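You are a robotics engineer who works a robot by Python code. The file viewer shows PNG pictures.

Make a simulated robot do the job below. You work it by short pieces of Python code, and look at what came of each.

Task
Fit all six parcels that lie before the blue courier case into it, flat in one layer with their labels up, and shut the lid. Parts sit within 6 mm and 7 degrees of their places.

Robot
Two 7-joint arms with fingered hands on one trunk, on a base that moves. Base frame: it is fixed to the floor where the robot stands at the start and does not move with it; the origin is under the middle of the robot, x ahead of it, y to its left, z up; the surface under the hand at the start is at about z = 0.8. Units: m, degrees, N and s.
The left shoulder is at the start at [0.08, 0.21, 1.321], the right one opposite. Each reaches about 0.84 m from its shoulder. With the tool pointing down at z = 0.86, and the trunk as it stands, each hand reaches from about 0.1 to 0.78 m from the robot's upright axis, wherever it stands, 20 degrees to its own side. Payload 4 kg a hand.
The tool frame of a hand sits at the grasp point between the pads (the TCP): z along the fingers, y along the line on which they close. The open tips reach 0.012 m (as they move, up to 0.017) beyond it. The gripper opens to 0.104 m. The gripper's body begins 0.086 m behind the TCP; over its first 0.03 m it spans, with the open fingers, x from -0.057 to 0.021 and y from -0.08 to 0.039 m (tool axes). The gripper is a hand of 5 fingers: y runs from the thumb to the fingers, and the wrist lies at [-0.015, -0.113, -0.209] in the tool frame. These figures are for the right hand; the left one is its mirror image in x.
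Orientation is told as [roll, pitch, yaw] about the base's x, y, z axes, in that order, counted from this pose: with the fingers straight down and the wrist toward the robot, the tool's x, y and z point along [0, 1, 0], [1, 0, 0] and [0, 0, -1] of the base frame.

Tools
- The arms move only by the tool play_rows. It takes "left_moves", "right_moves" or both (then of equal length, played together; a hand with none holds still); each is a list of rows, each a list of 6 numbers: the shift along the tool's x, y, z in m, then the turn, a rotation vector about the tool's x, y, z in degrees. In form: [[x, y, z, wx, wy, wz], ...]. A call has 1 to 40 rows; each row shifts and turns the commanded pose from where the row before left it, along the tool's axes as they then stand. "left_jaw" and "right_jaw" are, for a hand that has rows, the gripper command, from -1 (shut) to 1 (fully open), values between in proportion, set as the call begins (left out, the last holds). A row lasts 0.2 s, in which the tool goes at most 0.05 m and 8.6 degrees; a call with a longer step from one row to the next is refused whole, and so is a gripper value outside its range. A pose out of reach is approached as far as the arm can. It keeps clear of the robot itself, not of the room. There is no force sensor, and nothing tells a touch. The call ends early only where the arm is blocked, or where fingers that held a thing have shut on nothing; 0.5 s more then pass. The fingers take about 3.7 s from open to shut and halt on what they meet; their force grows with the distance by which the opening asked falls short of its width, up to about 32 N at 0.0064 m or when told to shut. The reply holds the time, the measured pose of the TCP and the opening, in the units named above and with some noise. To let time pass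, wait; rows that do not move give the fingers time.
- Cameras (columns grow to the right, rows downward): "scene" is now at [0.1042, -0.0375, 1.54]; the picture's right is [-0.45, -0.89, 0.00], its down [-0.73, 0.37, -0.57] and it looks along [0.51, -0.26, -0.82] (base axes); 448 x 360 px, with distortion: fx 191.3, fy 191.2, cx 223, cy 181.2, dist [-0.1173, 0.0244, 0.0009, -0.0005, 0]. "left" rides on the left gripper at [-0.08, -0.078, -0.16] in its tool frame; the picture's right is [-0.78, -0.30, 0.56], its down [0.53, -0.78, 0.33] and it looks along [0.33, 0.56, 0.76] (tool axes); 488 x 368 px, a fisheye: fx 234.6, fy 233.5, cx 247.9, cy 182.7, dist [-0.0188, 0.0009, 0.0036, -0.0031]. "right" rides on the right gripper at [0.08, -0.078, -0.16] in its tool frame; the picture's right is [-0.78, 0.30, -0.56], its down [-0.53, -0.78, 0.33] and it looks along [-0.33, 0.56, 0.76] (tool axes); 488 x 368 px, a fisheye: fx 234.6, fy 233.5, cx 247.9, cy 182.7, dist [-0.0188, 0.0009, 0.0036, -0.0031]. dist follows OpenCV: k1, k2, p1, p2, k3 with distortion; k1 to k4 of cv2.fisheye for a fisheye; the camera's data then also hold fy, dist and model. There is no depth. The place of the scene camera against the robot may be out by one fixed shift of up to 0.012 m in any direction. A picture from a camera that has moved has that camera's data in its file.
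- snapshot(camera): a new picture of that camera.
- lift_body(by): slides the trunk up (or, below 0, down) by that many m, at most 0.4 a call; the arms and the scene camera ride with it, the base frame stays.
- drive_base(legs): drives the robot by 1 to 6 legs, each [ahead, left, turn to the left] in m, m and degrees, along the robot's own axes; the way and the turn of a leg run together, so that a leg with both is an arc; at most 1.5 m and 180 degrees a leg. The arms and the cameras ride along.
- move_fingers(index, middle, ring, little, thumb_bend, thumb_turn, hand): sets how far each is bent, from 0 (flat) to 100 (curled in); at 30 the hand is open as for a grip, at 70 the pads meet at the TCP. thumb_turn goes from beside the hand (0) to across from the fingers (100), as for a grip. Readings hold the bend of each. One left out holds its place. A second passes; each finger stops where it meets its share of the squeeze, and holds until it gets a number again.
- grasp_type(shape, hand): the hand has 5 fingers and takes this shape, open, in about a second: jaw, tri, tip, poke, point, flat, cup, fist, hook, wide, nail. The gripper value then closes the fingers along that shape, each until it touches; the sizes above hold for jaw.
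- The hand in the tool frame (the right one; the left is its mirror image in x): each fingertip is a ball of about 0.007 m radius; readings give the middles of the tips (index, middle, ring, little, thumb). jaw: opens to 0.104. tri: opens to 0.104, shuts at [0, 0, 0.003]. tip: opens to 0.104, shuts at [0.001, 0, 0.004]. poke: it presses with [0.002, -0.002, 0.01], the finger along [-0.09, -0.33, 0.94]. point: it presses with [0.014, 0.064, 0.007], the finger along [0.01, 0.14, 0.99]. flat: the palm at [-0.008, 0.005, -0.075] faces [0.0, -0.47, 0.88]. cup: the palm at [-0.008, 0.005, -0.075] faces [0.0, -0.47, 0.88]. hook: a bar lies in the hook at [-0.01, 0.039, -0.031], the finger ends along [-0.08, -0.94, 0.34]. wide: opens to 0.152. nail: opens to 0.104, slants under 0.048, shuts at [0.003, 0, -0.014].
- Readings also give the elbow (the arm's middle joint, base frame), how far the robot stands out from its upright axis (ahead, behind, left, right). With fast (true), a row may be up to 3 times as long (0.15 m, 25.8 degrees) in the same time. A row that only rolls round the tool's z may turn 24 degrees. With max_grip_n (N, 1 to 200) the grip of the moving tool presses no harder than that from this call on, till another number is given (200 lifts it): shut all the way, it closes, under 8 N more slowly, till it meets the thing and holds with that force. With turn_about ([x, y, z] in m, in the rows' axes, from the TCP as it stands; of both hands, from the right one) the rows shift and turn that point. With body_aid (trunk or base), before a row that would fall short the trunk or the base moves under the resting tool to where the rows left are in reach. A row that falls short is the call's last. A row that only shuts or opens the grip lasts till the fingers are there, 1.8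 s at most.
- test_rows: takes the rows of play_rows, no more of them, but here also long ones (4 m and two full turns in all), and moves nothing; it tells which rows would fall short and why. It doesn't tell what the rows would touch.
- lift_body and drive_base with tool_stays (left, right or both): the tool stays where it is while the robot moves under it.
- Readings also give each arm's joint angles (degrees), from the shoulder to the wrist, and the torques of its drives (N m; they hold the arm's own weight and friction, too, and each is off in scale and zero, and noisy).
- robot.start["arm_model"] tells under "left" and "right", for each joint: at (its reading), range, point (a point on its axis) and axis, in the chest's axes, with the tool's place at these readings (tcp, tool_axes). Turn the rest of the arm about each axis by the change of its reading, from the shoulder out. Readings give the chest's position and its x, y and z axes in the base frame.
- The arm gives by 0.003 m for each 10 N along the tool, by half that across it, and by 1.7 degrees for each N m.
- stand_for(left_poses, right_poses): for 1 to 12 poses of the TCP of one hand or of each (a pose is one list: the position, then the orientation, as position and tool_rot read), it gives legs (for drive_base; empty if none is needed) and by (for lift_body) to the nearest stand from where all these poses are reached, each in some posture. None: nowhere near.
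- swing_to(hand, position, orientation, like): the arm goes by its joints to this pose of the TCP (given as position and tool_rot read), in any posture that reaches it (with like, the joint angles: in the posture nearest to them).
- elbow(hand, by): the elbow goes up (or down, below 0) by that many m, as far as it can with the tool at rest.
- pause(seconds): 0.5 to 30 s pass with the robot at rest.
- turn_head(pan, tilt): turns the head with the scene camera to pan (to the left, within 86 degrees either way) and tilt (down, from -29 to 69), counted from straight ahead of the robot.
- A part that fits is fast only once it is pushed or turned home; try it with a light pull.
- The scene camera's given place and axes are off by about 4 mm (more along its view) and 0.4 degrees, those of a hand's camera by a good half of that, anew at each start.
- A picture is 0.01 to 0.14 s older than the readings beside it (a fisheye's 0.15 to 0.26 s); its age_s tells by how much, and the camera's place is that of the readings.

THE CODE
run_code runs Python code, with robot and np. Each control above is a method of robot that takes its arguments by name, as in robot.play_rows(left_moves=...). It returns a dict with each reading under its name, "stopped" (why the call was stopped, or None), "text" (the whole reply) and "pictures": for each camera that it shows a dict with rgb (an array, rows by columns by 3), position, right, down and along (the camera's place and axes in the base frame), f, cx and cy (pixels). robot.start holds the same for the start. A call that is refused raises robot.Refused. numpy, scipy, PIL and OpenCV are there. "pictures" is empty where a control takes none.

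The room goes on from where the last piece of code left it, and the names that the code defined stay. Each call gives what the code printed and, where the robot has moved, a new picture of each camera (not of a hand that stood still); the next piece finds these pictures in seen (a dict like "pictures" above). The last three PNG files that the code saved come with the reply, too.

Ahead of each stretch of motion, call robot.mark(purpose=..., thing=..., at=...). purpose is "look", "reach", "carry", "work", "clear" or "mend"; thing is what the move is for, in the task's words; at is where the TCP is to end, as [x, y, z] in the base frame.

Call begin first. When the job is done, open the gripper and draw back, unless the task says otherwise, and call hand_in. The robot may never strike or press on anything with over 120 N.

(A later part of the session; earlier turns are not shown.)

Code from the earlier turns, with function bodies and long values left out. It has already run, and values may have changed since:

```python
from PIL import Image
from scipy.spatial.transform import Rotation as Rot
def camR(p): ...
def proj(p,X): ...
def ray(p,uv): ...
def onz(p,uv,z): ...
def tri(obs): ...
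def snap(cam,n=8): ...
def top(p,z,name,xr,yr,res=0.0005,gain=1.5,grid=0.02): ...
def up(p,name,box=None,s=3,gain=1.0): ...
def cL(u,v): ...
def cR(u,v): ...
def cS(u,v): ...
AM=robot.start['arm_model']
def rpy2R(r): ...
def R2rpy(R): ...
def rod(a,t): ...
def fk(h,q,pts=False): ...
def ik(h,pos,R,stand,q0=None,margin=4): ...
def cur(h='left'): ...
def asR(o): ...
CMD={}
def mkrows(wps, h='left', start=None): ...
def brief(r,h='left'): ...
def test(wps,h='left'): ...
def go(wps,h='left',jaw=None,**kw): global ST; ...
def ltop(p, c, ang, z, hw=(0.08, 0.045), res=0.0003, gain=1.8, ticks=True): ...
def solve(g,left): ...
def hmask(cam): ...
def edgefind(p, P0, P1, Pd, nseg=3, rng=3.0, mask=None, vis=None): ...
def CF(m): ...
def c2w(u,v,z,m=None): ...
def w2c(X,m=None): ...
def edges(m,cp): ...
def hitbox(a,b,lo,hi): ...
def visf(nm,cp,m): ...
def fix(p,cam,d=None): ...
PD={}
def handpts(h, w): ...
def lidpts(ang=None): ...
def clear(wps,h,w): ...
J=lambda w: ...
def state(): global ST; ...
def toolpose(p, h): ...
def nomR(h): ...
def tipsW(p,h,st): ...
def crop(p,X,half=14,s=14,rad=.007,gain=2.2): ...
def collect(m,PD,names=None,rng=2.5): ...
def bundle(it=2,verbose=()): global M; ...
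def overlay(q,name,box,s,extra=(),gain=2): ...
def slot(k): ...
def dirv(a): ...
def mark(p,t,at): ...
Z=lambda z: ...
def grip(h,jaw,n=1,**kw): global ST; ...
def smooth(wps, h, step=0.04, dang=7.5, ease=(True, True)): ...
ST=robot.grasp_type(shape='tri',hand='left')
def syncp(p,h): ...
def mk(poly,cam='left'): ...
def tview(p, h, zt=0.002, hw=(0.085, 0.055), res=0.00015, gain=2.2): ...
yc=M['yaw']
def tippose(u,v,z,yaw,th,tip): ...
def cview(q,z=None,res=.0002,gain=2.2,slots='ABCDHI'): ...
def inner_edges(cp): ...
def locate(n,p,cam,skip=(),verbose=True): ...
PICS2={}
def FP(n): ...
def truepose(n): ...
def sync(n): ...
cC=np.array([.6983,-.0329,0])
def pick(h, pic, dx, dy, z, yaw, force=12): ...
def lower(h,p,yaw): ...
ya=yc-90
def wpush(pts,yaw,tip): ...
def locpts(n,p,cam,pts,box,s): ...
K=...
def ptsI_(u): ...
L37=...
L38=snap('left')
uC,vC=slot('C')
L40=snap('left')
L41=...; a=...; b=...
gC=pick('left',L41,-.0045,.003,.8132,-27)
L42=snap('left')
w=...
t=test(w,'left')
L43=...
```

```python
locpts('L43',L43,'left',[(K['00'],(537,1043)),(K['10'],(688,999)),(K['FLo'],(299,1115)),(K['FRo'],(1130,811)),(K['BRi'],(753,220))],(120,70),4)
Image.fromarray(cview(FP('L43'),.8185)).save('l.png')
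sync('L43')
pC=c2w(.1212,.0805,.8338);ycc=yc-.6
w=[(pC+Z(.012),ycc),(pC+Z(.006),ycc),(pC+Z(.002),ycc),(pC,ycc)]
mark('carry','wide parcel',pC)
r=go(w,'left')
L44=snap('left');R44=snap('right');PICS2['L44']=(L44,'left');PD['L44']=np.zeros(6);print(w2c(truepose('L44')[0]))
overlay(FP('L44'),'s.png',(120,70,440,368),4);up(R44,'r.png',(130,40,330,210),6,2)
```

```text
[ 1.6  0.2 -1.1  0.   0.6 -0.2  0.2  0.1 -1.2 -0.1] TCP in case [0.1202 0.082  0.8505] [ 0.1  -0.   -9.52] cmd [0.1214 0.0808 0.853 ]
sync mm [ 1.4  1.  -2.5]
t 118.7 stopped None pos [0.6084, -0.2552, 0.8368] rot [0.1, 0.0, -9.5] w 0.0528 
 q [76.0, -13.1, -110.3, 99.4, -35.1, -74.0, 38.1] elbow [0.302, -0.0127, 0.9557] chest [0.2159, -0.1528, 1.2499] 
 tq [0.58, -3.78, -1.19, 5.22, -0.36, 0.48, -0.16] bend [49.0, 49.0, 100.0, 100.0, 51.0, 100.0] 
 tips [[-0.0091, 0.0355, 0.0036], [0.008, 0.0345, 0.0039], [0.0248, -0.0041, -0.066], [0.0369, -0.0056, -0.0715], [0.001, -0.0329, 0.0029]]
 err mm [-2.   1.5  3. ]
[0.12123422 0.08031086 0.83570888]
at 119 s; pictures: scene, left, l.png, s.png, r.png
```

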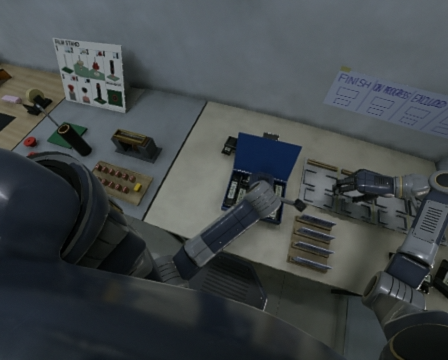

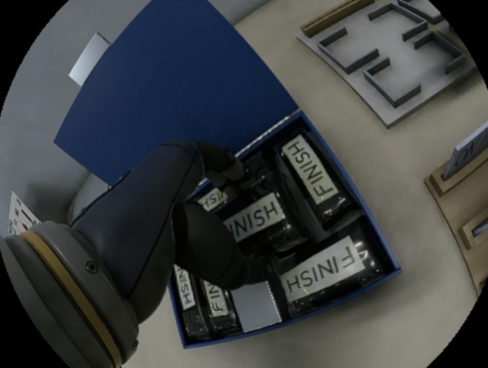

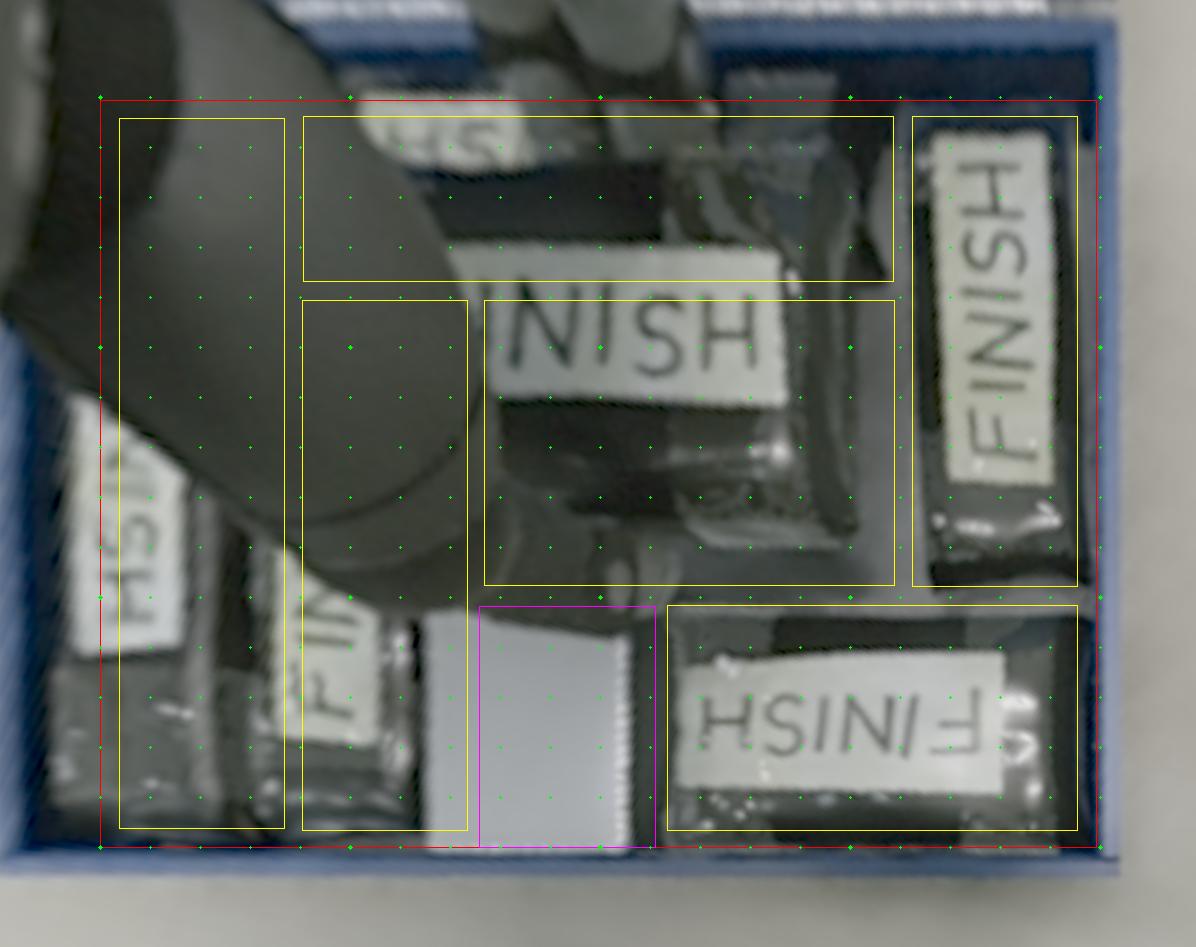

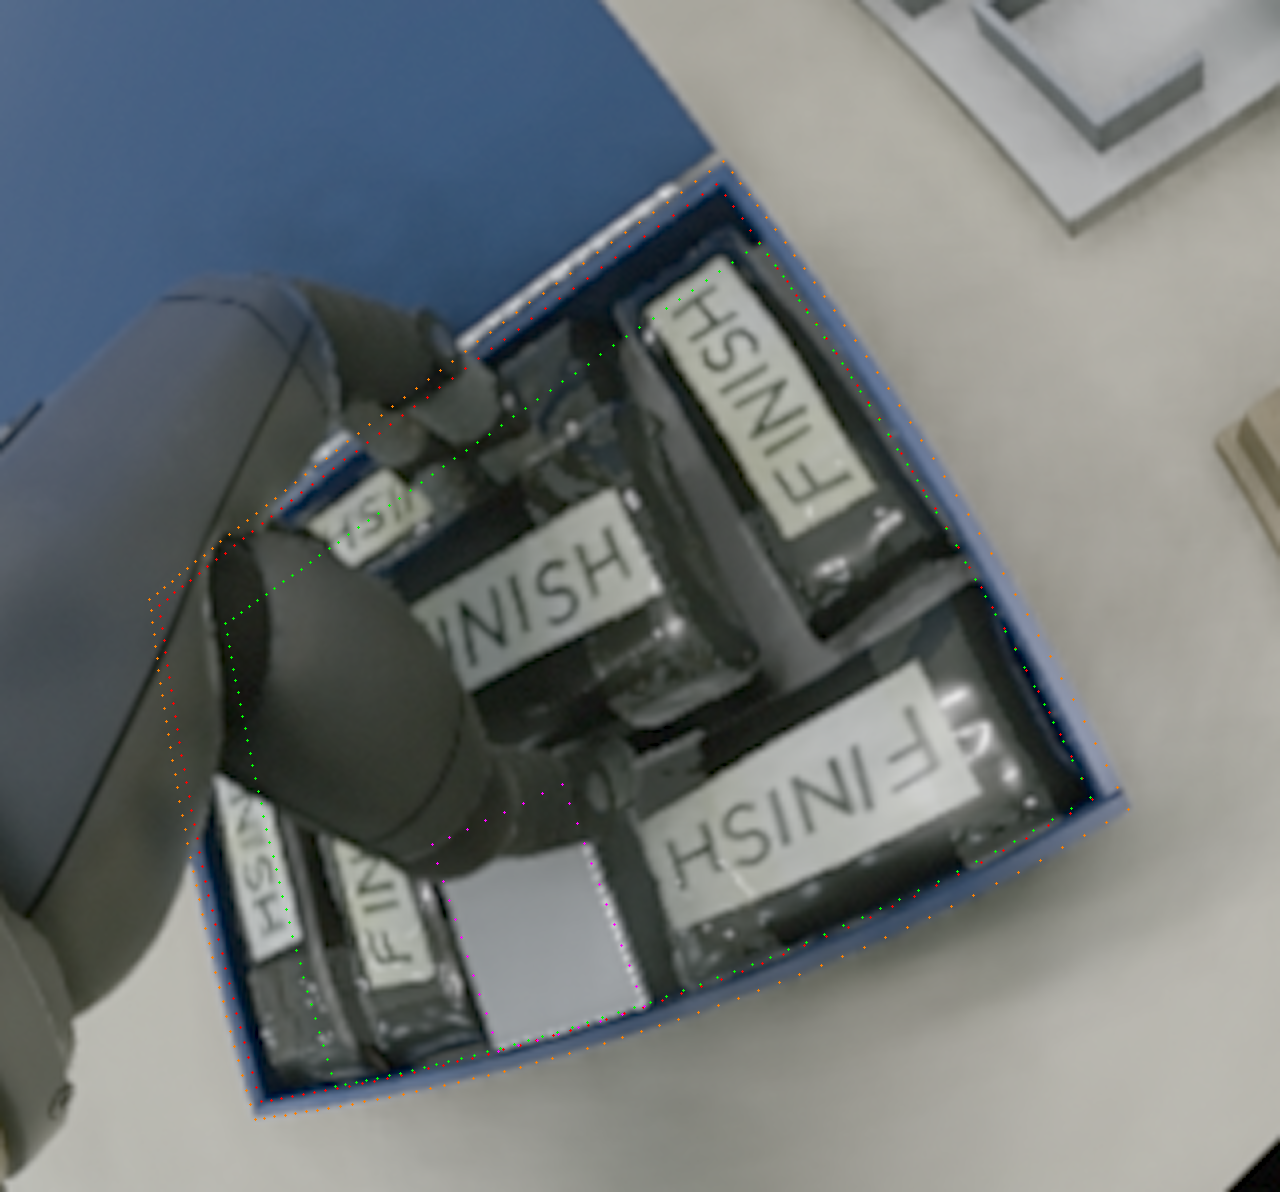

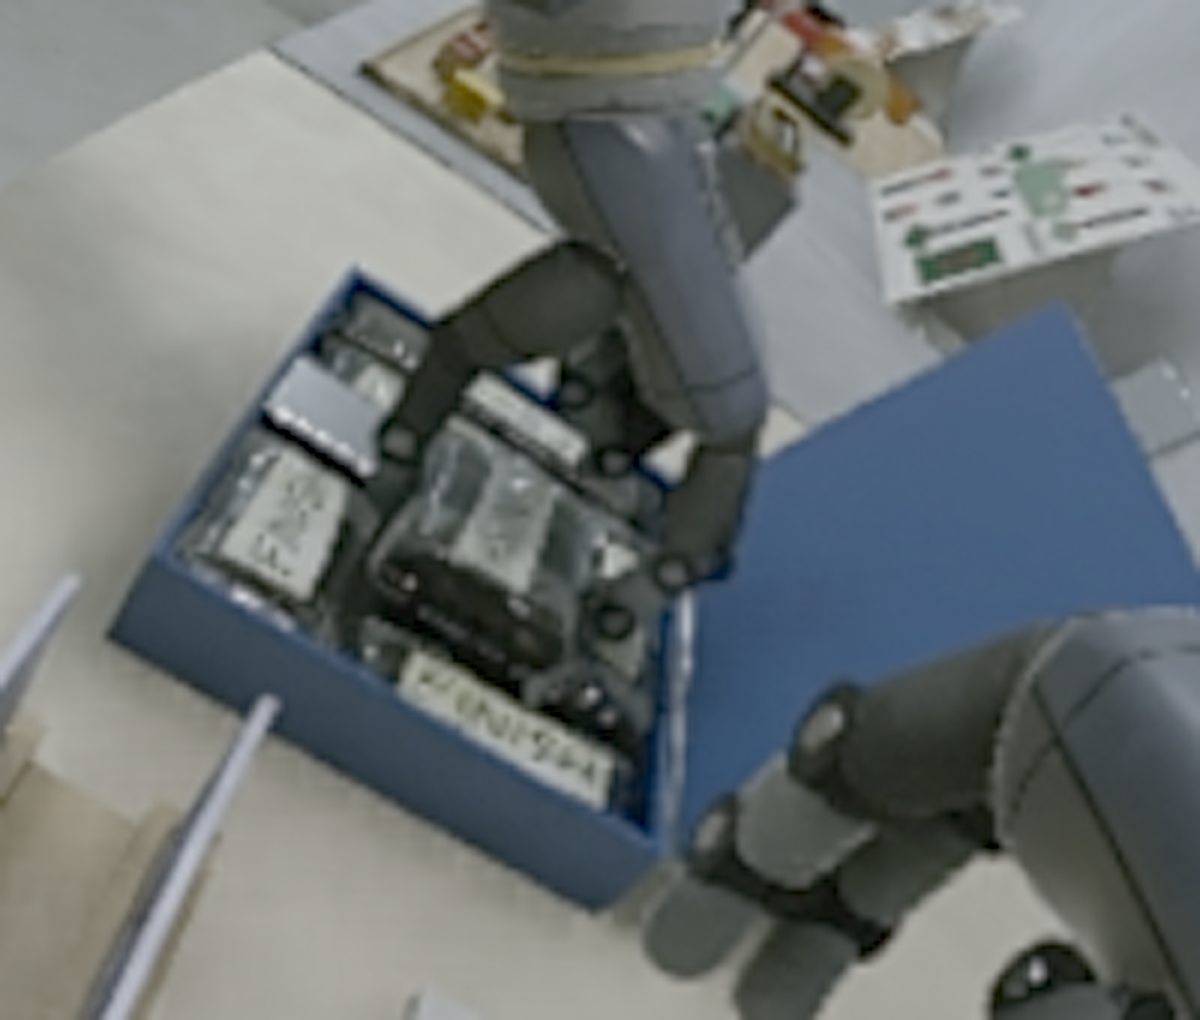

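```python
grip('left',J(.063))
L45=snap('left');R45=snap('right');PICS2['L45']=(L45,'left');PD['L45']=np.zeros(6);print(w2c(truepose('L45')[0]))
overlay(FP('L45'),'s.png',(120,70,440,368),4);up(R45,'r.png',(130,40,330,210),6,2)
Image.fromarray(cview(FP('L45'),.8275)).save('l.png')
```

```text
t 120.4 stopped None pos [0.6077, -0.2564, 0.8382] rot [0.0, -0.2, -9.5] w 0.0628 
 q [75.9, -13.0, -110.4, 99.5, -35.2, -74.1, 38.2] elbow [0.3023, -0.0107, 0.9584] chest [0.2137, -0.1523, 1.2509] 
 tq [0.81, -2.31, -0.24, 5.31, -0.52, 0.85, 0.0] bend [46.0, 45.0, 100.0, 100.0, 46.0, 100.0] 
 tips [[-0.0086, 0.0391, 0.004], [0.0075, 0.0402, 0.0029], [0.0248, -0.0041, -0.066], [0.0369, -0.0056, -0.0715], [0.0008, -0.0401, 0.0026]]
[0.12115219 0.07781953 0.83724088]
at 120 s; pictures: scene, left, s.png, r.png, l.png
```

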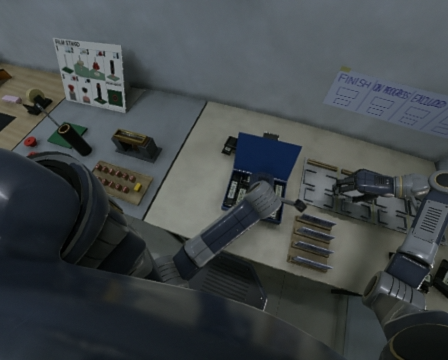

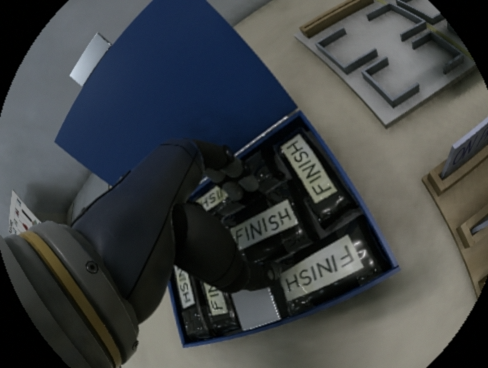

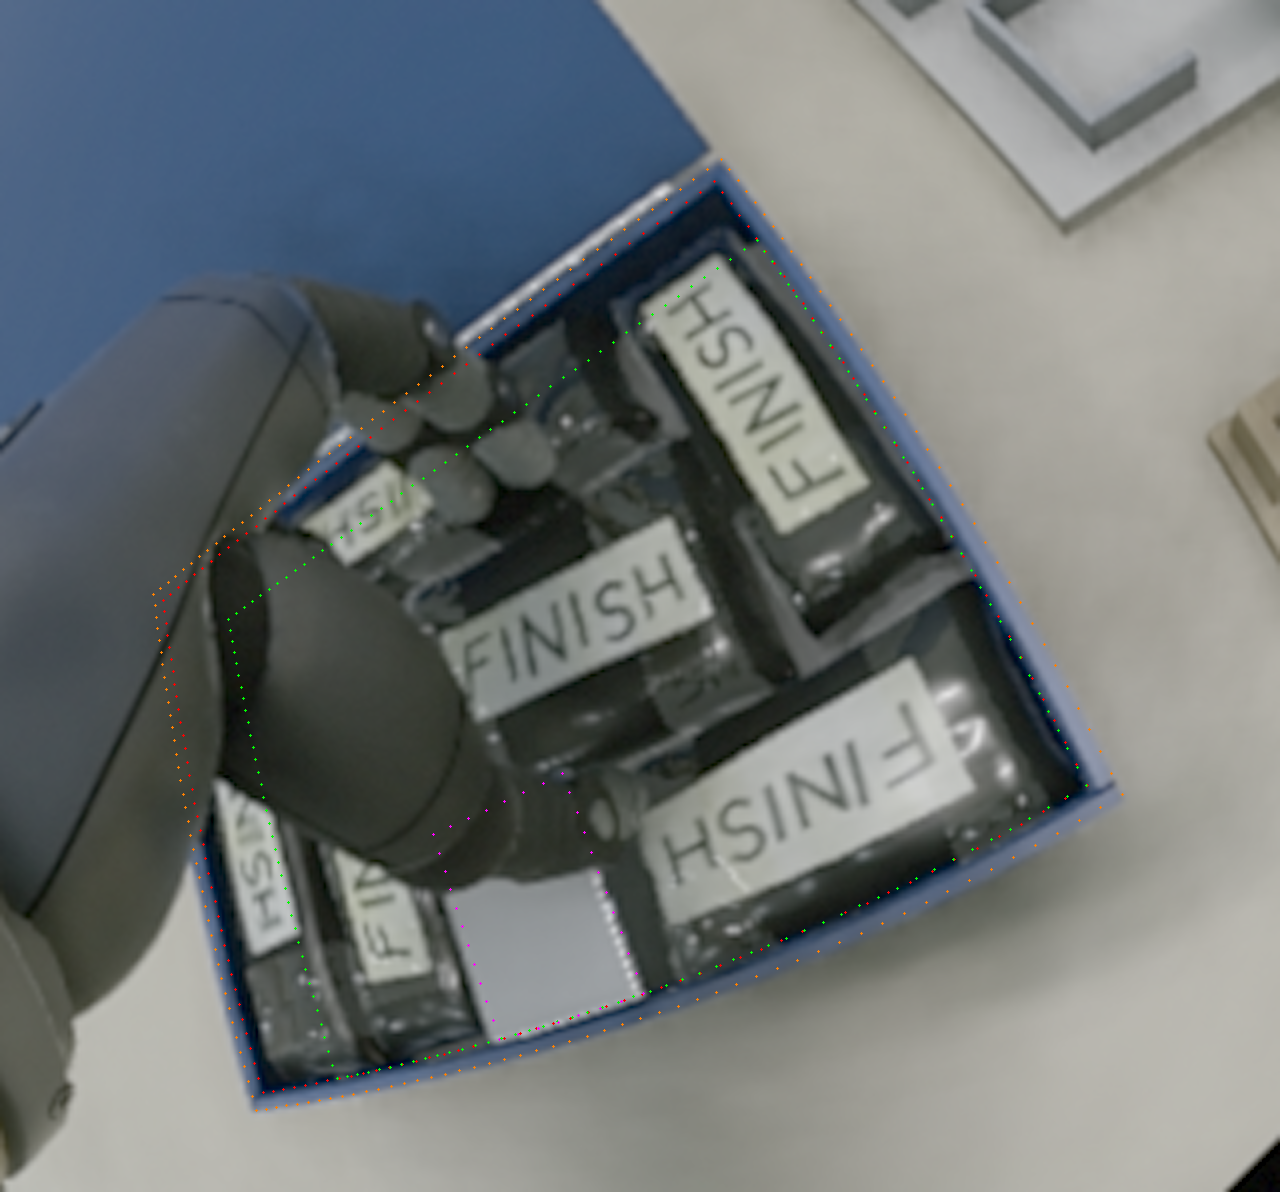

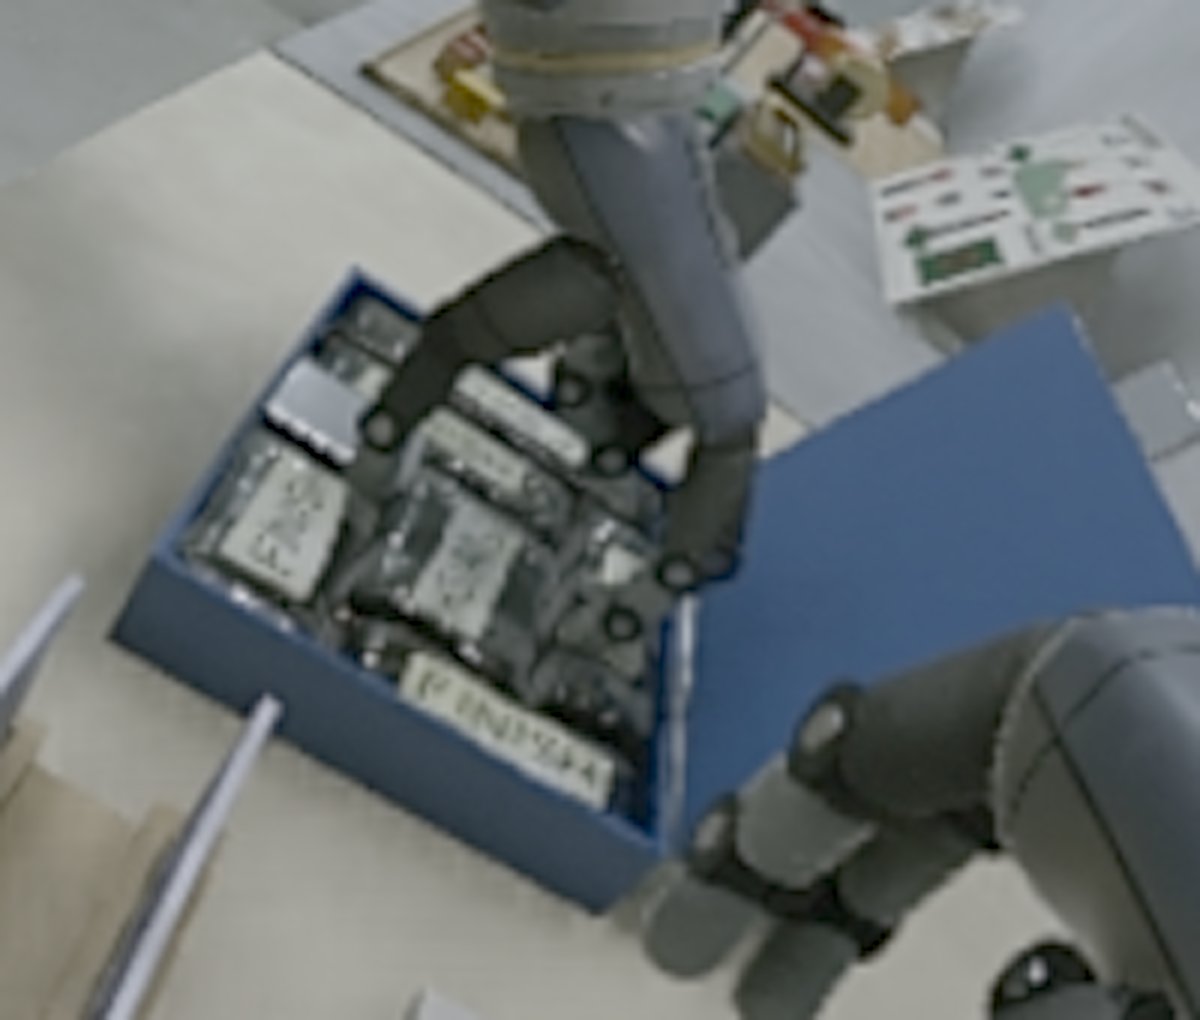

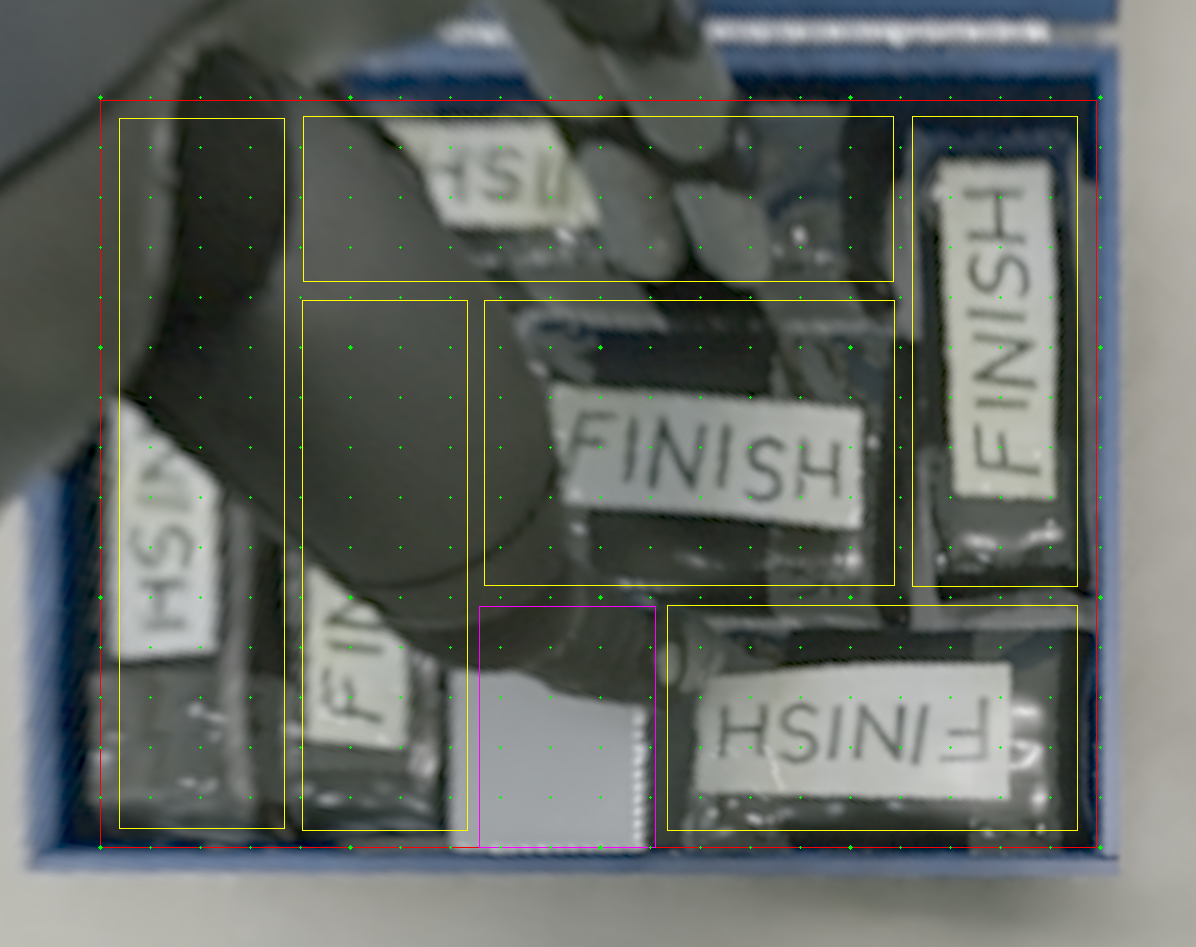

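```python
hv,hz=.1535,.837
th_tip=(0,-.019,.003)
def lidpose(al,dn=0.,dr=0.):
    r=np.interp(al,[0,30,60,108.5],[.1715,.1715,.168,.160])+dr;n=np.interp(al,[0,108.5],[.0095,.0075])+dn
    th=np.interp(al,[0,30,60,108.5],[-40,-25,-10,3]);ps=np.interp(al,[0,60,108.5],[-40,-18,-6])
    a=np.radians(al);return tippose(.1,hv-r*np.cos(a)-n*np.sin(a),hz+r*np.sin(a)-n*np.cos(a),yc+ps,th,th_tip)
locpts('L45',L45,'left',[(K['00'],(493,1041)),(K['10'],(644,995)),(K['FLo'],(250,1110)),(K['FRo'],(1124,796)),(K['BRi'],(716,182))],(120,70),4)
p0=CMD['left'][0]
pre=lidpose(108.5,.009,.037);fork=lidpose(108.5,.009)
w=smooth([(p0+Z(.04),[0,0,ycc]),(c2w(.105,.125,1.0),[0,1,yc-3]),(c2w(.102,.18,1.04),[0,2.5,yc-5.5]),(pre[0],R2rpy(pre[1]))],'left')
als=[104,101.5,97.5,92,86,80,73,66,59,52,45,38,31,24.5,18.5,13,8.5,5,2.5,1,0]
wl=[lidpose(108.5,.009,.018),lidpose(108.5,.009,.005),fork]+[lidpose(a) for a in als]
clear(w,'left',.05);t=test(w+wl,'left')
print([w2c(x[0]).round(3) for x in (pre,fork,wl[-1])])
```

```text
[ 0.9  0.1 -0.5  0.3  1.   0.2 -0.6 -0.  -0.5 -0.6] TCP in case [0.121  0.0782 0.8361] [ 0.   -0.08 -9.6 ] cmd [0.1212 0.0805 0.8338]
lid clearance mm [(24, 8), (31, 8), (40, 8), (43, 8), (40, 8), (32, 8), (24, 6), (21, 0), (27, 0), (28, 12)]
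34 rows: left hand would fall short: row 8, 9, 10, 21 (row 8: joint 1, 2 at its end (1 is at the shoulder); short by 0.016 m and 1.0 degrees; another posture of the arm reaches the last pose; with body_aid the robot looks for a place from which the rows are in reach)
left fingertips at the last pose, as now bent (base frame): [[0.538, -0.26, 0.866], [0.551, -0.249, 0.867], [0.513, -0.178, 0.892], [0.519, -0.167, 0.894], [0.506, -0.207, 0.816]]
[array([0.102, 0.219, 1.031]), array([0.102, 0.208, 0.996]), array([ 0.108, -0.008,  0.842])]
at 120 s; pictures: scene
```

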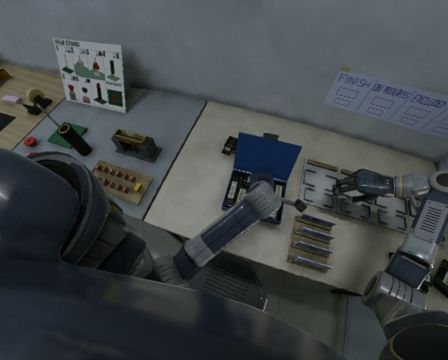

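```python
print(pre,fork,als)
print(CMD)
p=snap('scene',3); up(p,'s.png',(0,0,448,360),2.5)
```

```text
(array([ 0.75057024, -0.26000213,  1.03105679]), array([[ 0.26270292,  0.96355444, -0.05049775],
       [ 0.96487677, -0.26234289,  0.01374881],
       [ 0.        , -0.05233596, -0.99862953]]), 0.049, 8.55) (array([ 0.73898199, -0.25811891,  0.99596882]), array([[ 0.26270292,  0.96355444, -0.05049775],
       [ 0.96487677, -0.26234289,  0.01374881],
       [ 0.        , -0.05233596, -0.99862953]]), 0.049, 8.55) [104, 101.5, 97.5, 92, 86, 80, 73, 66, 59, 52, 45, 38, 31, 24.5, 18.5, 13, 8.5, 5, 2.5, 1, 0]
{'right': (array([ 0.59134337, -0.49551095,  0.925     ]), array([[-0.96592583,  0.24615154,  0.07997948],
       [ 0.25881905,  0.91865005,  0.2984875 ],
       [-0.        ,  0.30901699, -0.95105652]])), 'left': (array([ 0.610401  , -0.25667523,  0.8338    ]), array([[ 0.17073411,  0.98531714, -0.        ],
       [ 0.98531714, -0.17073411, -0.        ],
       [ 0.        ,  0.        , -1.        ]]))}
at 120 s; pictures: s.png
```

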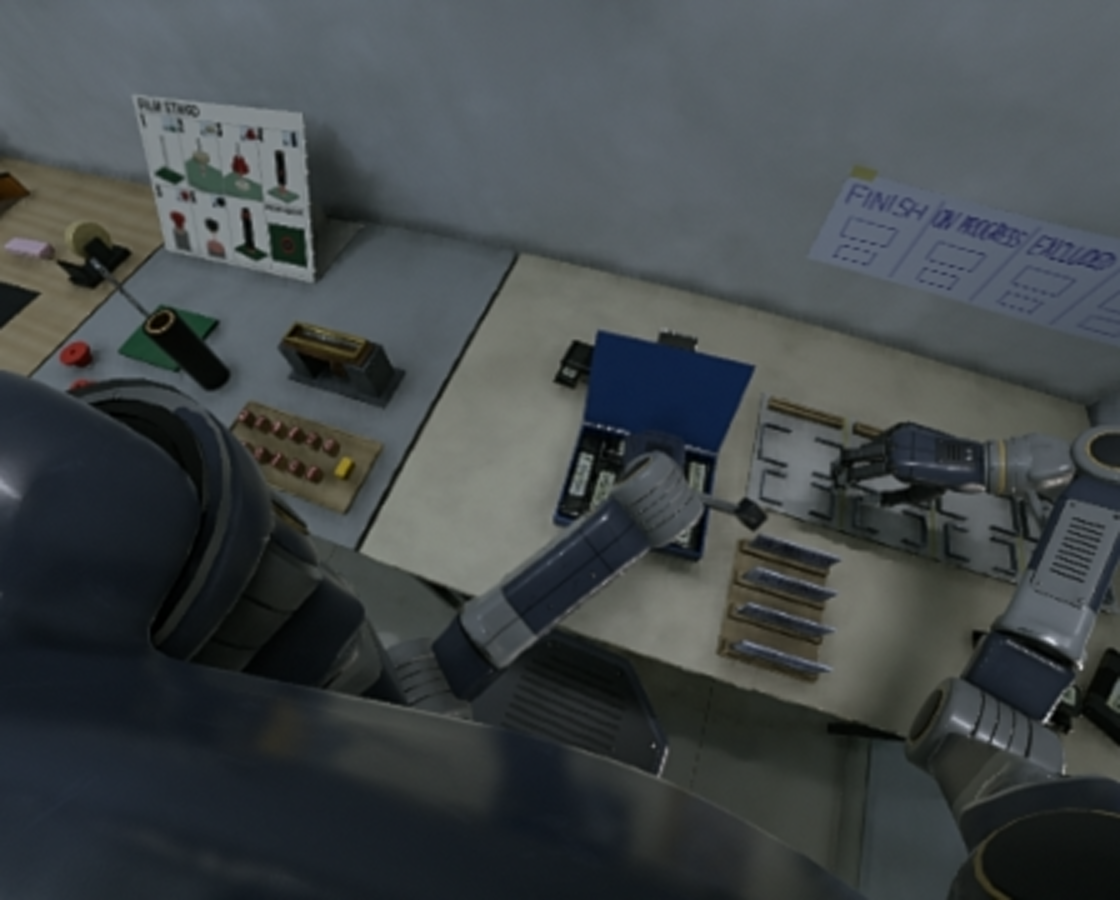

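```python
print(th_tip)
for x in w: print(np.round(w2c(x[0]),3), np.round(x[1],1) if np.ndim(x[1])==1 else np.round(R2rpy(x[1]),1))
print()
for x in wl: print(np.round(w2c(x[0]),3), np.round(x[1],1) if np.ndim(x[1])==1 else np.round(R2rpy(x[1]),1))
print(AM['left']['range'],AM['right']['range'])
print(ST['text'])
```

```text
(0, -0.019, 0.003)
[0.121 0.08  0.845] [ 0.   0.  -9.8]
[0.121 0.08  0.866] [ 0.   0.  -9.8]
[0.12  0.083 0.899] [  0.   0. -10.]
[0.115 0.093 0.936] [  0.    0.3 -10.5]
[0.109 0.108 0.972] [  0.    0.6 -11.4]
[0.104 0.129 1.005] [  0.    1.1 -12.4]
[0.103 0.157 1.032] [  0.    2.  -13.9]
[0.102 0.188 1.04 ] [ -0.    2.6 -14.9]
[0.102 0.209 1.035] [ -0.    2.9 -15.2]
[0.102 0.219 1.031] [ -0.    3.  -15.2]

[0.102 0.213 1.013] [ -0.    3.  -15.2]
[0.102 0.209 1.001] [ -0.    3.  -15.2]
[0.102 0.208 0.996] [ -0.    3.  -15.2]
[0.102 0.204 0.997] [ -0.    1.8 -16.3]
[0.103 0.197 0.999] [  0.    1.1 -17. ]
[0.103 0.186 1.001] [  0.    0.1 -18. ]
[0.103 0.17  1.003] [  0.   -1.4 -19.3]
[0.104 0.153 1.004] [  0.   -3.  -20.8]
[0.104 0.135 1.002] [  0.   -4.6 -22.3]
[0.105 0.115 0.998] [  0.   -6.5 -24. ]
[0.105 0.096 0.992] [  0.   -8.4 -25.7]
[0.106 0.077 0.983] [  0.  -10.5 -27.6]
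[0.106 0.059 0.972] [  0.  -14.  -30.2]
[0.107 0.043 0.959] [  0.  -17.5 -32.7]
[0.107 0.029 0.945] [  0.  -21.  -35.3]
[0.108 0.016 0.928] [  0.  -24.5 -37.9]
[0.108 0.007 0.911] [ -0.  -27.7 -40.2]
[0.108 0.    0.895] [  0.  -30.7 -42.4]
[ 0.108 -0.004  0.88 ] [  0.  -33.5 -44.5]
[ 0.108 -0.007  0.867] [  0.  -35.8 -46.1]
[ 0.108 -0.008  0.857] [ -0.  -37.5 -47.4]
[ 0.108 -0.008  0.849] [  0.  -38.8 -48.3]
[ 0.108 -0.008  0.845] [  0.  -39.5 -48.9]
[ 0.108 -0.008  0.842] [  0.  -40.  -49.2]
[[-107.0, 107.0], [-66.0, 124.0], [-147.0, 147.0], [2.0, 147.0], [-164.0, 164.0], [-115.0, 115.0], [-172.0, 172.0]] [[-107.0, 107.0], [-66.0, 124.0], [-147.0, 147.0], [2.0, 147.0], [-164.0, 164.0], [-115.0, 115.0], [-172.0, 172.0]]
clock: 120.4
left_position: [0.6077, -0.2564, 0.8382]
left_tool_rot: [0.0, -0.2, -9.5]
left_grip_width: 0.0628
left_shape: tri
left_bend: [46.0, 45.0, 100.0, 100.0, 46.0, 100.0]
left_fingertips: [[-0.0086, 0.0391, 0.004], [0.0075, 0.0402, 0.0029], [0.0248, -0.0041, -0.066], [0.0369, -0.0056, -0.0715], [0.0008, -0.0401, 0.0026]]
left_joint angles: [75.9, -13.0, -110.4, 99.5, -35.2, -74.1, 38.2]
left_joint torques: [0.81, -2.31, -0.24, 5.31, -0.52, 0.85, 0.0]
left_elbow: [0.3023, -0.0107, 0.9584]
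right_position: [0.591, -0.4993, 0.9245]
right_tool_rot: [-0.1, -18.3, 75.0]
right_grip_width: 0.0389
right_shape: tri
right_bend: [55.0, 55.0, 95.0, 96.0, 55.0, 100.0]
right_fingertips: [[0.0097, 0.0258, 0.0042], [-0.009, 0.0262, 0.0044], [-0.0256, -0.0071, -0.0563], [-0.0356, -0.0079, -0.0625], [-0.0003, -0.0274, 0.0026]]
right_joint angles: [45.4, 37.7, -31.3, 70.2, 76.5, -110.0, -88.0]
right_joint torques: [-0.3, 13.04, 2.56, 5.93, 0.82, 0.07, 0.01]
right_elbow: [0.3082, -0.5269, 1.0032]
left joints allow a turn about the tool's z of: [80.0, -100.0]
trunk travel left (down, up): [-0.626, 0.214]
robot x, y, heading: [0.2109, -0.1519, -15.2]
stands out: [0.519, 0.27, 0.287, 0.462]
chest position: [0.2137, -0.1523, 1.2509]
chest axes: [[0.9642, -0.2651, -0.0007], [0.2651, 0.9642, 0.0009], [0.0005, -0.0011, 1.0]]
head pan, tilt: [22.0, 62.1]
at 120 s; pictures: none, as the robot has not moved
```

```python
def appr(dz):
    p0=CMD['left'][0]+Z(dz)
    return p0
sav=dict(CMD)
for dz in (.08,.11,.14,.17):
    CMD['left']=(sav['left'][0]+Z(dz),sav['left'][1])
    z0=CMD['left'][0][2]
    w_=smooth([(c2w(.105,.14,max(1.02,z0+.02)),[0,1.3,-12.5]),(c2w(.102,.188,1.038),[0,2.6,-14.9]),(pre[0],R2rpy(pre[1]))],'left',.04)
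    print(dz);test(w_+wl,'left')
CMD.update(sav)
```

```text
0.08
32 rows: left hand would fall short: row 7, 8, 19 (row 7: joint 1, 2 at its end (1 is at the shoulder); short by 0.012 m and 0.0 degrees; another posture of the arm reaches the last pose; with body_aid the robot looks for a place from which the rows are in reach)
left fingertips at the last pose, as now bent (base frame): [[0.538, -0.26, 0.786], [0.551, -0.249, 0.787], [0.513, -0.178, 0.812], [0.519, -0.167, 0.814], [0.506, -0.207, 0.736]]
0.11
32 rows: left hand would fall short: row 7, 8, 19, 20, 21, 22, 23, 24, 25, 26, 27, 28, 29, 30, 31 (row 7: joint 1, 2 at its end (1 is at the shoulder); short by 0.012 m and 0.0 degrees; another posture of the arm reaches the last pose; with body_aid the robot looks for a place from which the rows are in reach)
left fingertips at the last pose, as now bent (base frame): [[0.538, -0.26, 0.756], [0.551, -0.249, 0.757], [0.513, -0.178, 0.782], [0.519, -0.167, 0.784], [0.506, -0.207, 0.706]]
0.14
31 rows: left hand would fall short: row 6, 7, 18, 19, 20, 21, 22, 23, 24, 25, 26, 27, 28, 29, 30, 31 (row 6: joint 1 at its end (1 is at the shoulder); short by 0.012 m and 0.0 degrees; another posture of the arm reaches the last pose; with body_aid the robot looks for a place from which the rows are in reach)
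left fingertips at the last pose, as now bent (base frame): [[0.538, -0.26, 0.726], [0.551, -0.249, 0.727], [0.513, -0.178, 0.752], [0.519, -0.167, 0.754], [0.506, -0.207, 0.676]]
0.17
31 rows: left hand would fall short: row 6, 7 (row 6: joint 1 at its end (1 is at the shoulder); short by 0.012 m and 0.0 degrees; another posture of the arm reaches the last pose; with body_aid the robot looks for a place from which the rows are in reach)
left fingertips at the last pose, as now bent (base frame): [[0.538, -0.26, 0.696], [0.551, -0.249, 0.697], [0.513, -0.178, 0.722], [0.519, -0.167, 0.724], [0.506, -0.207, 0.646]]
at 120 s; pictures: scene
```

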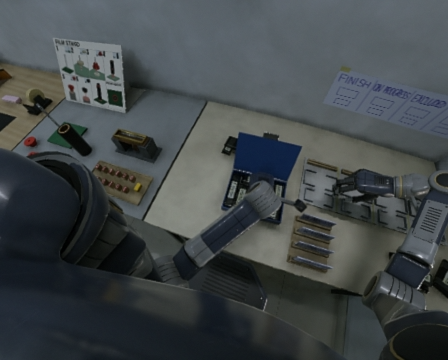

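```python
def manifold(h,pos,R,cz,N=60):
    out=[];rg=np.array(AM[h]['range']);rng=np.random.default_rng(0)
    for i in range(N):
        q0=rng.uniform(rg[:,0]+5,rg[:,1]-5);q0[3]=95;q0[5]=-80;q0[4]=rng.uniform(-60,60)
        q,e,el=ik(h,pos,R,(.2137,-.1523,-15.3,cz),q0,margin=1)
        if e<.05: out.append(np.r_[q,el])
    out=np.array(out)
    return out[np.argsort(out[:,8])] if len(out) else out
np.set_printoptions(suppress=True,linewidth=160)
for nm,(pos,R) in dict(now=(CMD['left'][0]+Z(.12),CMD['left'][1]),pre=pre[:2],end=wl[-1][:2]).items():
    m=manifold('left',pos,R,1.25+.12,40);print(nm);print(np.c_[m[:,:7].round(0),m[:,7:].round(3)][::2])
print(AM['left']['axis'],AM['left']['point'],AM['left']['at'])
```

```text
now
[[ -75.      93.     144.      98.       4.     -11.    -103.       0.328   -0.267    1.405]
 [ -80.      90.     139.      98.     -23.     -12.     -70.       0.301   -0.266    1.383]
 [ -90.      79.     127.      98.     129.      21.     152.       0.249   -0.251    1.324]
 [ -95.      72.     121.      98.     -55.     -28.     -16.       0.228   -0.234    1.287]
 [-101.      61.     113.      98.     -55.     -38.      -3.       0.21    -0.2      1.233]
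 [ -87.       9.      49.      98.     -31.     -76.      42.       0.323    0.001    1.072]
 [ -59.       6.      17.      98.     -28.     -78.      46.       0.343    0.015    1.07 ]
 [ -54.       6.      12.      98.     -28.     -78.      47.       0.345    0.017    1.07 ]
 [ -38.       6.      -5.      98.     -27.     -79.      48.       0.353    0.022    1.07 ]
 [ -33.       6.     -10.      98.     -27.     -79.      49.       0.356    0.023    1.07 ]
 [ -23.       7.     -21.      98.     -26.     -80.      50.       0.361    0.027    1.07 ]
 [   3.       9.     -51.      98.     -23.     -82.      54.       0.382    0.038    1.072]
 [  13.      12.     -64.      98.     -20.     -83.      57.       0.4      0.047    1.075]
 [  23.      21.     -82.      98.     -13.     -86.      66.       0.446    0.064    1.089]
 [  19.      51.    -106.      98.      12.     -86.      96.       0.58     0.067    1.187]
 [  20.      49.    -104.      98.      10.     -86.      93.       0.57     0.07     1.176]]
pre
[[ -60.      94.     121.      84.     -74.     -29.     -38.       0.401   -0.262    1.4  ]
 [ -67.      77.     102.      84.     117.      46.     153.       0.364   -0.262    1.307]
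 [ -68.      68.      92.      84.     -56.     -54.     -21.       0.357   -0.248    1.258]
 [ -52.     104.     138.      84.     -83.     -16.     -45.       0.444   -0.238    1.458]
 [ -47.     108.     146.      84.      93.      10.     133.       0.465   -0.222    1.478]
 [ -51.      36.      41.      84.     -29.     -77.       6.       0.399   -0.127    1.12 ]
 [ -46.      34.      33.      84.     -25.     -79.      10.       0.41    -0.109    1.112]
 [ -31.      31.      11.      84.     -17.     -82.      17.       0.436   -0.072    1.103]
 [ -28.      31.       7.      84.     -15.     -83.      19.       0.442   -0.064    1.102]
 [ -20.      31.      -4.      84.     -11.     -84.      23.       0.455   -0.047    1.102]
 [  -0.     108.    -146.      84.    -110.      35.     -77.       0.617   -0.033    1.479]
 [ -14.      31.     -14.      84.      -8.     -84.      26.       0.468   -0.032    1.104]
 [  -5.      33.     -27.      84.      -3.     -85.      31.       0.487   -0.011    1.109]
 [   7.      38.     -47.      84.       6.     -84.      40.       0.519    0.021    1.126]
 [  14.      44.     -60.      84.      14.     -83.      48.       0.547    0.044    1.148]
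 [  19.      53.     -74.      84.      23.     -80.      57.       0.578    0.065    1.185]
 [  20.      56.     -78.      84.      26.     -79.      60.       0.588    0.071    1.199]
 [  21.      69.     -93.      84.      37.     -72.      71.       0.621    0.079    1.264]]
end
[[  58.     -39.     -20.      75.      85.     -62.    -140.       0.191   -0.102    1.148]
 [  42.     -35.     -20.      75.      99.     -51.    -141.       0.173   -0.046    1.135]
 [  29.     -33.     -19.      75.     110.     -44.    -143.       0.17    -0.006    1.127]
 [   5.     -29.     -15.      75.     -45.      33.      26.       0.187    0.065    1.116]
 [  -3.     -28.     -13.      75.     -35.      31.      20.       0.197    0.084    1.113]
 [ -26.     -26.      -7.      75.      -3.      27.      -0.       0.233    0.13     1.109]
 [ -50.     -25.       2.      75.      29.      30.     -22.       0.283    0.164    1.108]
 [ -76.     -27.      10.      75.    -124.     -37.     143.       0.343    0.183    1.111]
 [ -85.     -27.      13.      75.    -116.     -41.     140.       0.368    0.185    1.113]]
[[-0.0022, 0.0009, 1.0], [-0.1808, -0.9835, 0.0005], [-0.826, 0.1521, 0.5428], [-0.4926, -0.6628, -0.5639], [-0.2716, 0.7327, -0.624], [-0.6192, -0.6294, -0.4695], [-0.6045, 0.0004, 0.7966]] [[0.0769, 0.2113, 0.0701], [0.0771, 0.2112, 0.0001], [0.1514, 0.1975, -0.0488], [0.3194, 0.1802, -0.1752], [0.3289, 0.113, -0.1045], [0.3843, -0.0365, 0.0228], [0.4266, -0.0365, -0.033]] [-10.41, 56.99, -42.21, 90.17, 9.26, -109.43, 51.03]
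at 120 s; pictures: none, as the robot has not moved
```

```python
def follow(h,q,poses,stand):
    bx,by,hd,cz=stand;Rb=Rot.from_euler('z',hd,degrees=True).as_matrix();out=[];q=np.array(q,float)
    for pos,R in poses:
        p=Rb.T@(np.array(pos)-[bx,by,cz]);Rt=Rb.T@R
        def f(q):
            a,b=fk(h,q);return np.r_[(p-a),Rot.from_matrix(Rt@b.T).as_rotvec()*.3]
        for it in range(12):
            e=f(q)
            if np.linalg.norm(e)<1e-4: break
            Jm=np.array([(e-f(q+d))/.01 for d in np.eye(7)*.01]).T
            dq=np.linalg.pinv(Jm)@e;dq*=min(1,4/np.abs(dq).max());q=q+dq
        out.append(np.r_[q,Rb@fk(h,q,True)[2][3]+[bx,by,cz]])
    return np.array(out)
def lidpose2(al,wd=.022,pe=-20,ye=-20,dn=0.,dr=0.):
    r=np.interp(al,[0,30,60,108.5],[.1715,.1715,.168,.160])+dr;n=np.interp(al,[0,108.5],[.0095,.0075])+dn
    th=np.interp(al,[0,30,60,108.5],[pe,pe*.85,-10,3]);ps=np.interp(al,[0,108.5],[ye,-6])
    a=np.radians(al);return tippose(.1,hv-r*np.cos(a)-n*np.sin(a),hz+r*np.sin(a)-n*np.cos(a),yc+ps,th,(0,-wd/2-.008,.003))
stand=(.2137,-.1523,-15.3,1.25+.09)
mid=(c2w(.106,.125,1.02),rpy2R([0,1.2,-12.5]))
for like in ([-20,25,-10,90,-10,-90,35],[5,30,-45,90,0,-90,45],[18,45,-75,90,15,-90,60]):
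    q,e,el=ik('left',*mid,stand,like);print('mid',q.round(0),round(e,3),el.round(3))
    for pe,ye in ((-20,-6),(-20,-20),(-20,-35),(-14,-15)):
        P=[(mid[0]+(pre[0]-mid[0])*f,pre[1]) for f in (.3,.6,1)]+[fork[:2]]+[lidpose2(a,np.interp(a,[30,60],[.06,.022]),pe,ye)[:2] for a in als]
        o=follow('left',q,P,stand);print('  ',pe,ye,'end',o[-1,:7].round(0),o[-1,7:].round(3),'maxstep',np.abs(np.diff(o[:,:7],axis=0)).max(0).round(0),'q6',o[:,5].min().round())
```

```text
mid [-22.  20. -14. 104. -17. -94.  34.] 0.0 [ 0.413 -0.016  1.051]
   -20 -6 end [-30. -16. -24.  90. -66. -53.  83.] [0.278 0.109 1.057] maxstep [2. 5. 2. 7. 5. 5. 5.] q6 -93.0
   -20 -20 end [-24. -21. -20.  93. -61. -32.  67.] [0.251 0.117 1.067] maxstep [2. 5. 1. 7. 4. 5. 4.] q6 -93.0
   -20 -35 end [-24. -23. -12.  95. -27. -17.  26.] [0.243 0.12  1.071] maxstep [2. 6. 1. 7. 2. 7. 2.] q6 -93.0
   -14 -15 end [-26. -17. -20.  94. -51. -43.  62.] [0.268 0.107 1.059] maxstep [2. 5. 1. 7. 4. 5. 3.] q6 -93.0
mid [  5.  26. -49. 104.  -6. -97.  46.] 0.0 [0.465 0.024 1.065]
   -20 -6 end [  7. -25. -43.  90. -77. -38.  76.] [0.206 0.065 1.075] maxstep [1. 8. 2. 7. 7. 6. 5.] q6 -95.0
   -20 -20 end [ 15. -31. -37.  93. -56. -15.  42.] [0.175 0.042 1.092] maxstep [2. 9. 3. 7. 6. 7. 3.] q6 -95.0
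   -20 -35 end [ -4. -26. -22.  95.  -6. -15.  -4.] [0.21  0.087 1.077] maxstep [3. 9. 4. 7. 4. 8. 6.] q6 -95.0
   -14 -15 end [ 12. -26. -41.  94. -52. -30.  45.] [0.2   0.052 1.077] maxstep [2. 8. 2. 7. 6. 6. 2.] q6 -95.0
mid [ 20.  43. -76. 104.  11. -96.  65.] 0.0 [0.543 0.068 1.118]
   -20 -6 end [  43.   26. -136.   90.  -40.  -80.  106.] [0.465 0.111 1.077] maxstep [4. 5. 8. 7. 6. 4. 5.] q6 -92.0
   -20 -20 end [  51.   31. -143.   93.  -42.  -66.  101.] [0.476 0.139 1.092] maxstep [5. 5. 9. 7. 5. 4. 5.] q6 -92.0
   -20 -35 end [  60.   35. -146.   95.  -45.  -47.   93.] [0.469 0.17  1.104] maxstep [6. 5. 9. 7. 5. 4. 5.] q6 -92.0
   -14 -15 end [  49.   29. -137.   94.  -33.  -69.   96.] [0.471 0.13  1.086] maxstep [5. 5. 8. 7. 6. 4. 4.] q6 -92.0
at 120 s; pictures: none, as the robot has not moved
```

```python
mark('clear','parcel',CMD['left'][0]+Z(.10))
ST=robot.lift_body(by=0.10);brief(ST,'left');CMD.clear()
pl=snap('left',8);pr=snap('right',8);ps=snap('scene',6)
up(pl,'l.png',None,2.5,1.6);up(pr,'r.png',(100,60,360,260),4,1.6);up(ps,'s.png',(190,110,330,250),7,1.5)
q0=np.array(ST['left_joint angles']);stand=(.2137,-.1523,-15.3,ST['chest position'][2])
q1,e,el=ik('left',*mid,stand,[5,26,-49,104,-6,-97,46]);print(q1.round(0),el)
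Rb=Rot.from_euler('z',-15.3,degrees=True).as_matrix()
for f in np.linspace(0,1,9):
    a,b=fk('left',q0+(q1-q0)*f);print(w2c(Rb@a+[stand[0],stand[1],stand[3]]).round(3),R2rpy(Rb@b).round(0))
```

```text
t 122.2 stopped None pos [0.609, -0.2558, 0.9346] rot [0.1, 0.0, -9.5] w 0.0619 
 q [76.9, -12.3, -111.7, 99.0, -34.7, -74.0, 38.9] elbow [0.3009, -0.009, 1.0556] chest [0.2166, -0.1533, 1.3501] 
 tq [0.84, -4.08, -1.21, 6.82, -0.63, 0.53, -0.14] bend [46.0, 46.0, 95.0, 96.0, 47.0, 100.0] 
 tips [[-0.0086, 0.0391, 0.004], [0.0079, 0.0385, 0.0033], [0.0248, -0.0075, -0.0555], [0.0357, -0.0095, -0.0626], [0.0, -0.0394, 0.0028]]
[  6.  25. -50. 103.  -7. -95.  46.] [0.45947445 0.02673368 1.07270627]
[0.119 0.077 0.936] [ 0. -0. -9.]
[0.095 0.063 0.916] [  3.   3. -10.]
[0.072 0.059 0.906] [ 5.  5. -9.]
[0.055 0.063 0.906] [ 7.  5. -9.]
[0.045 0.075 0.915] [ 8.  5. -9.]
[0.046 0.09  0.932] [ 7.  5. -9.]
[0.056 0.105 0.956] [  6.   3. -10.]
[0.077 0.118 0.986] [  4.   2. -11.]
[0.106 0.125 1.02 ] [  0.   1. -12.]
at 122 s; pictures: scene, right, left, l.png, r.png, s.png
```

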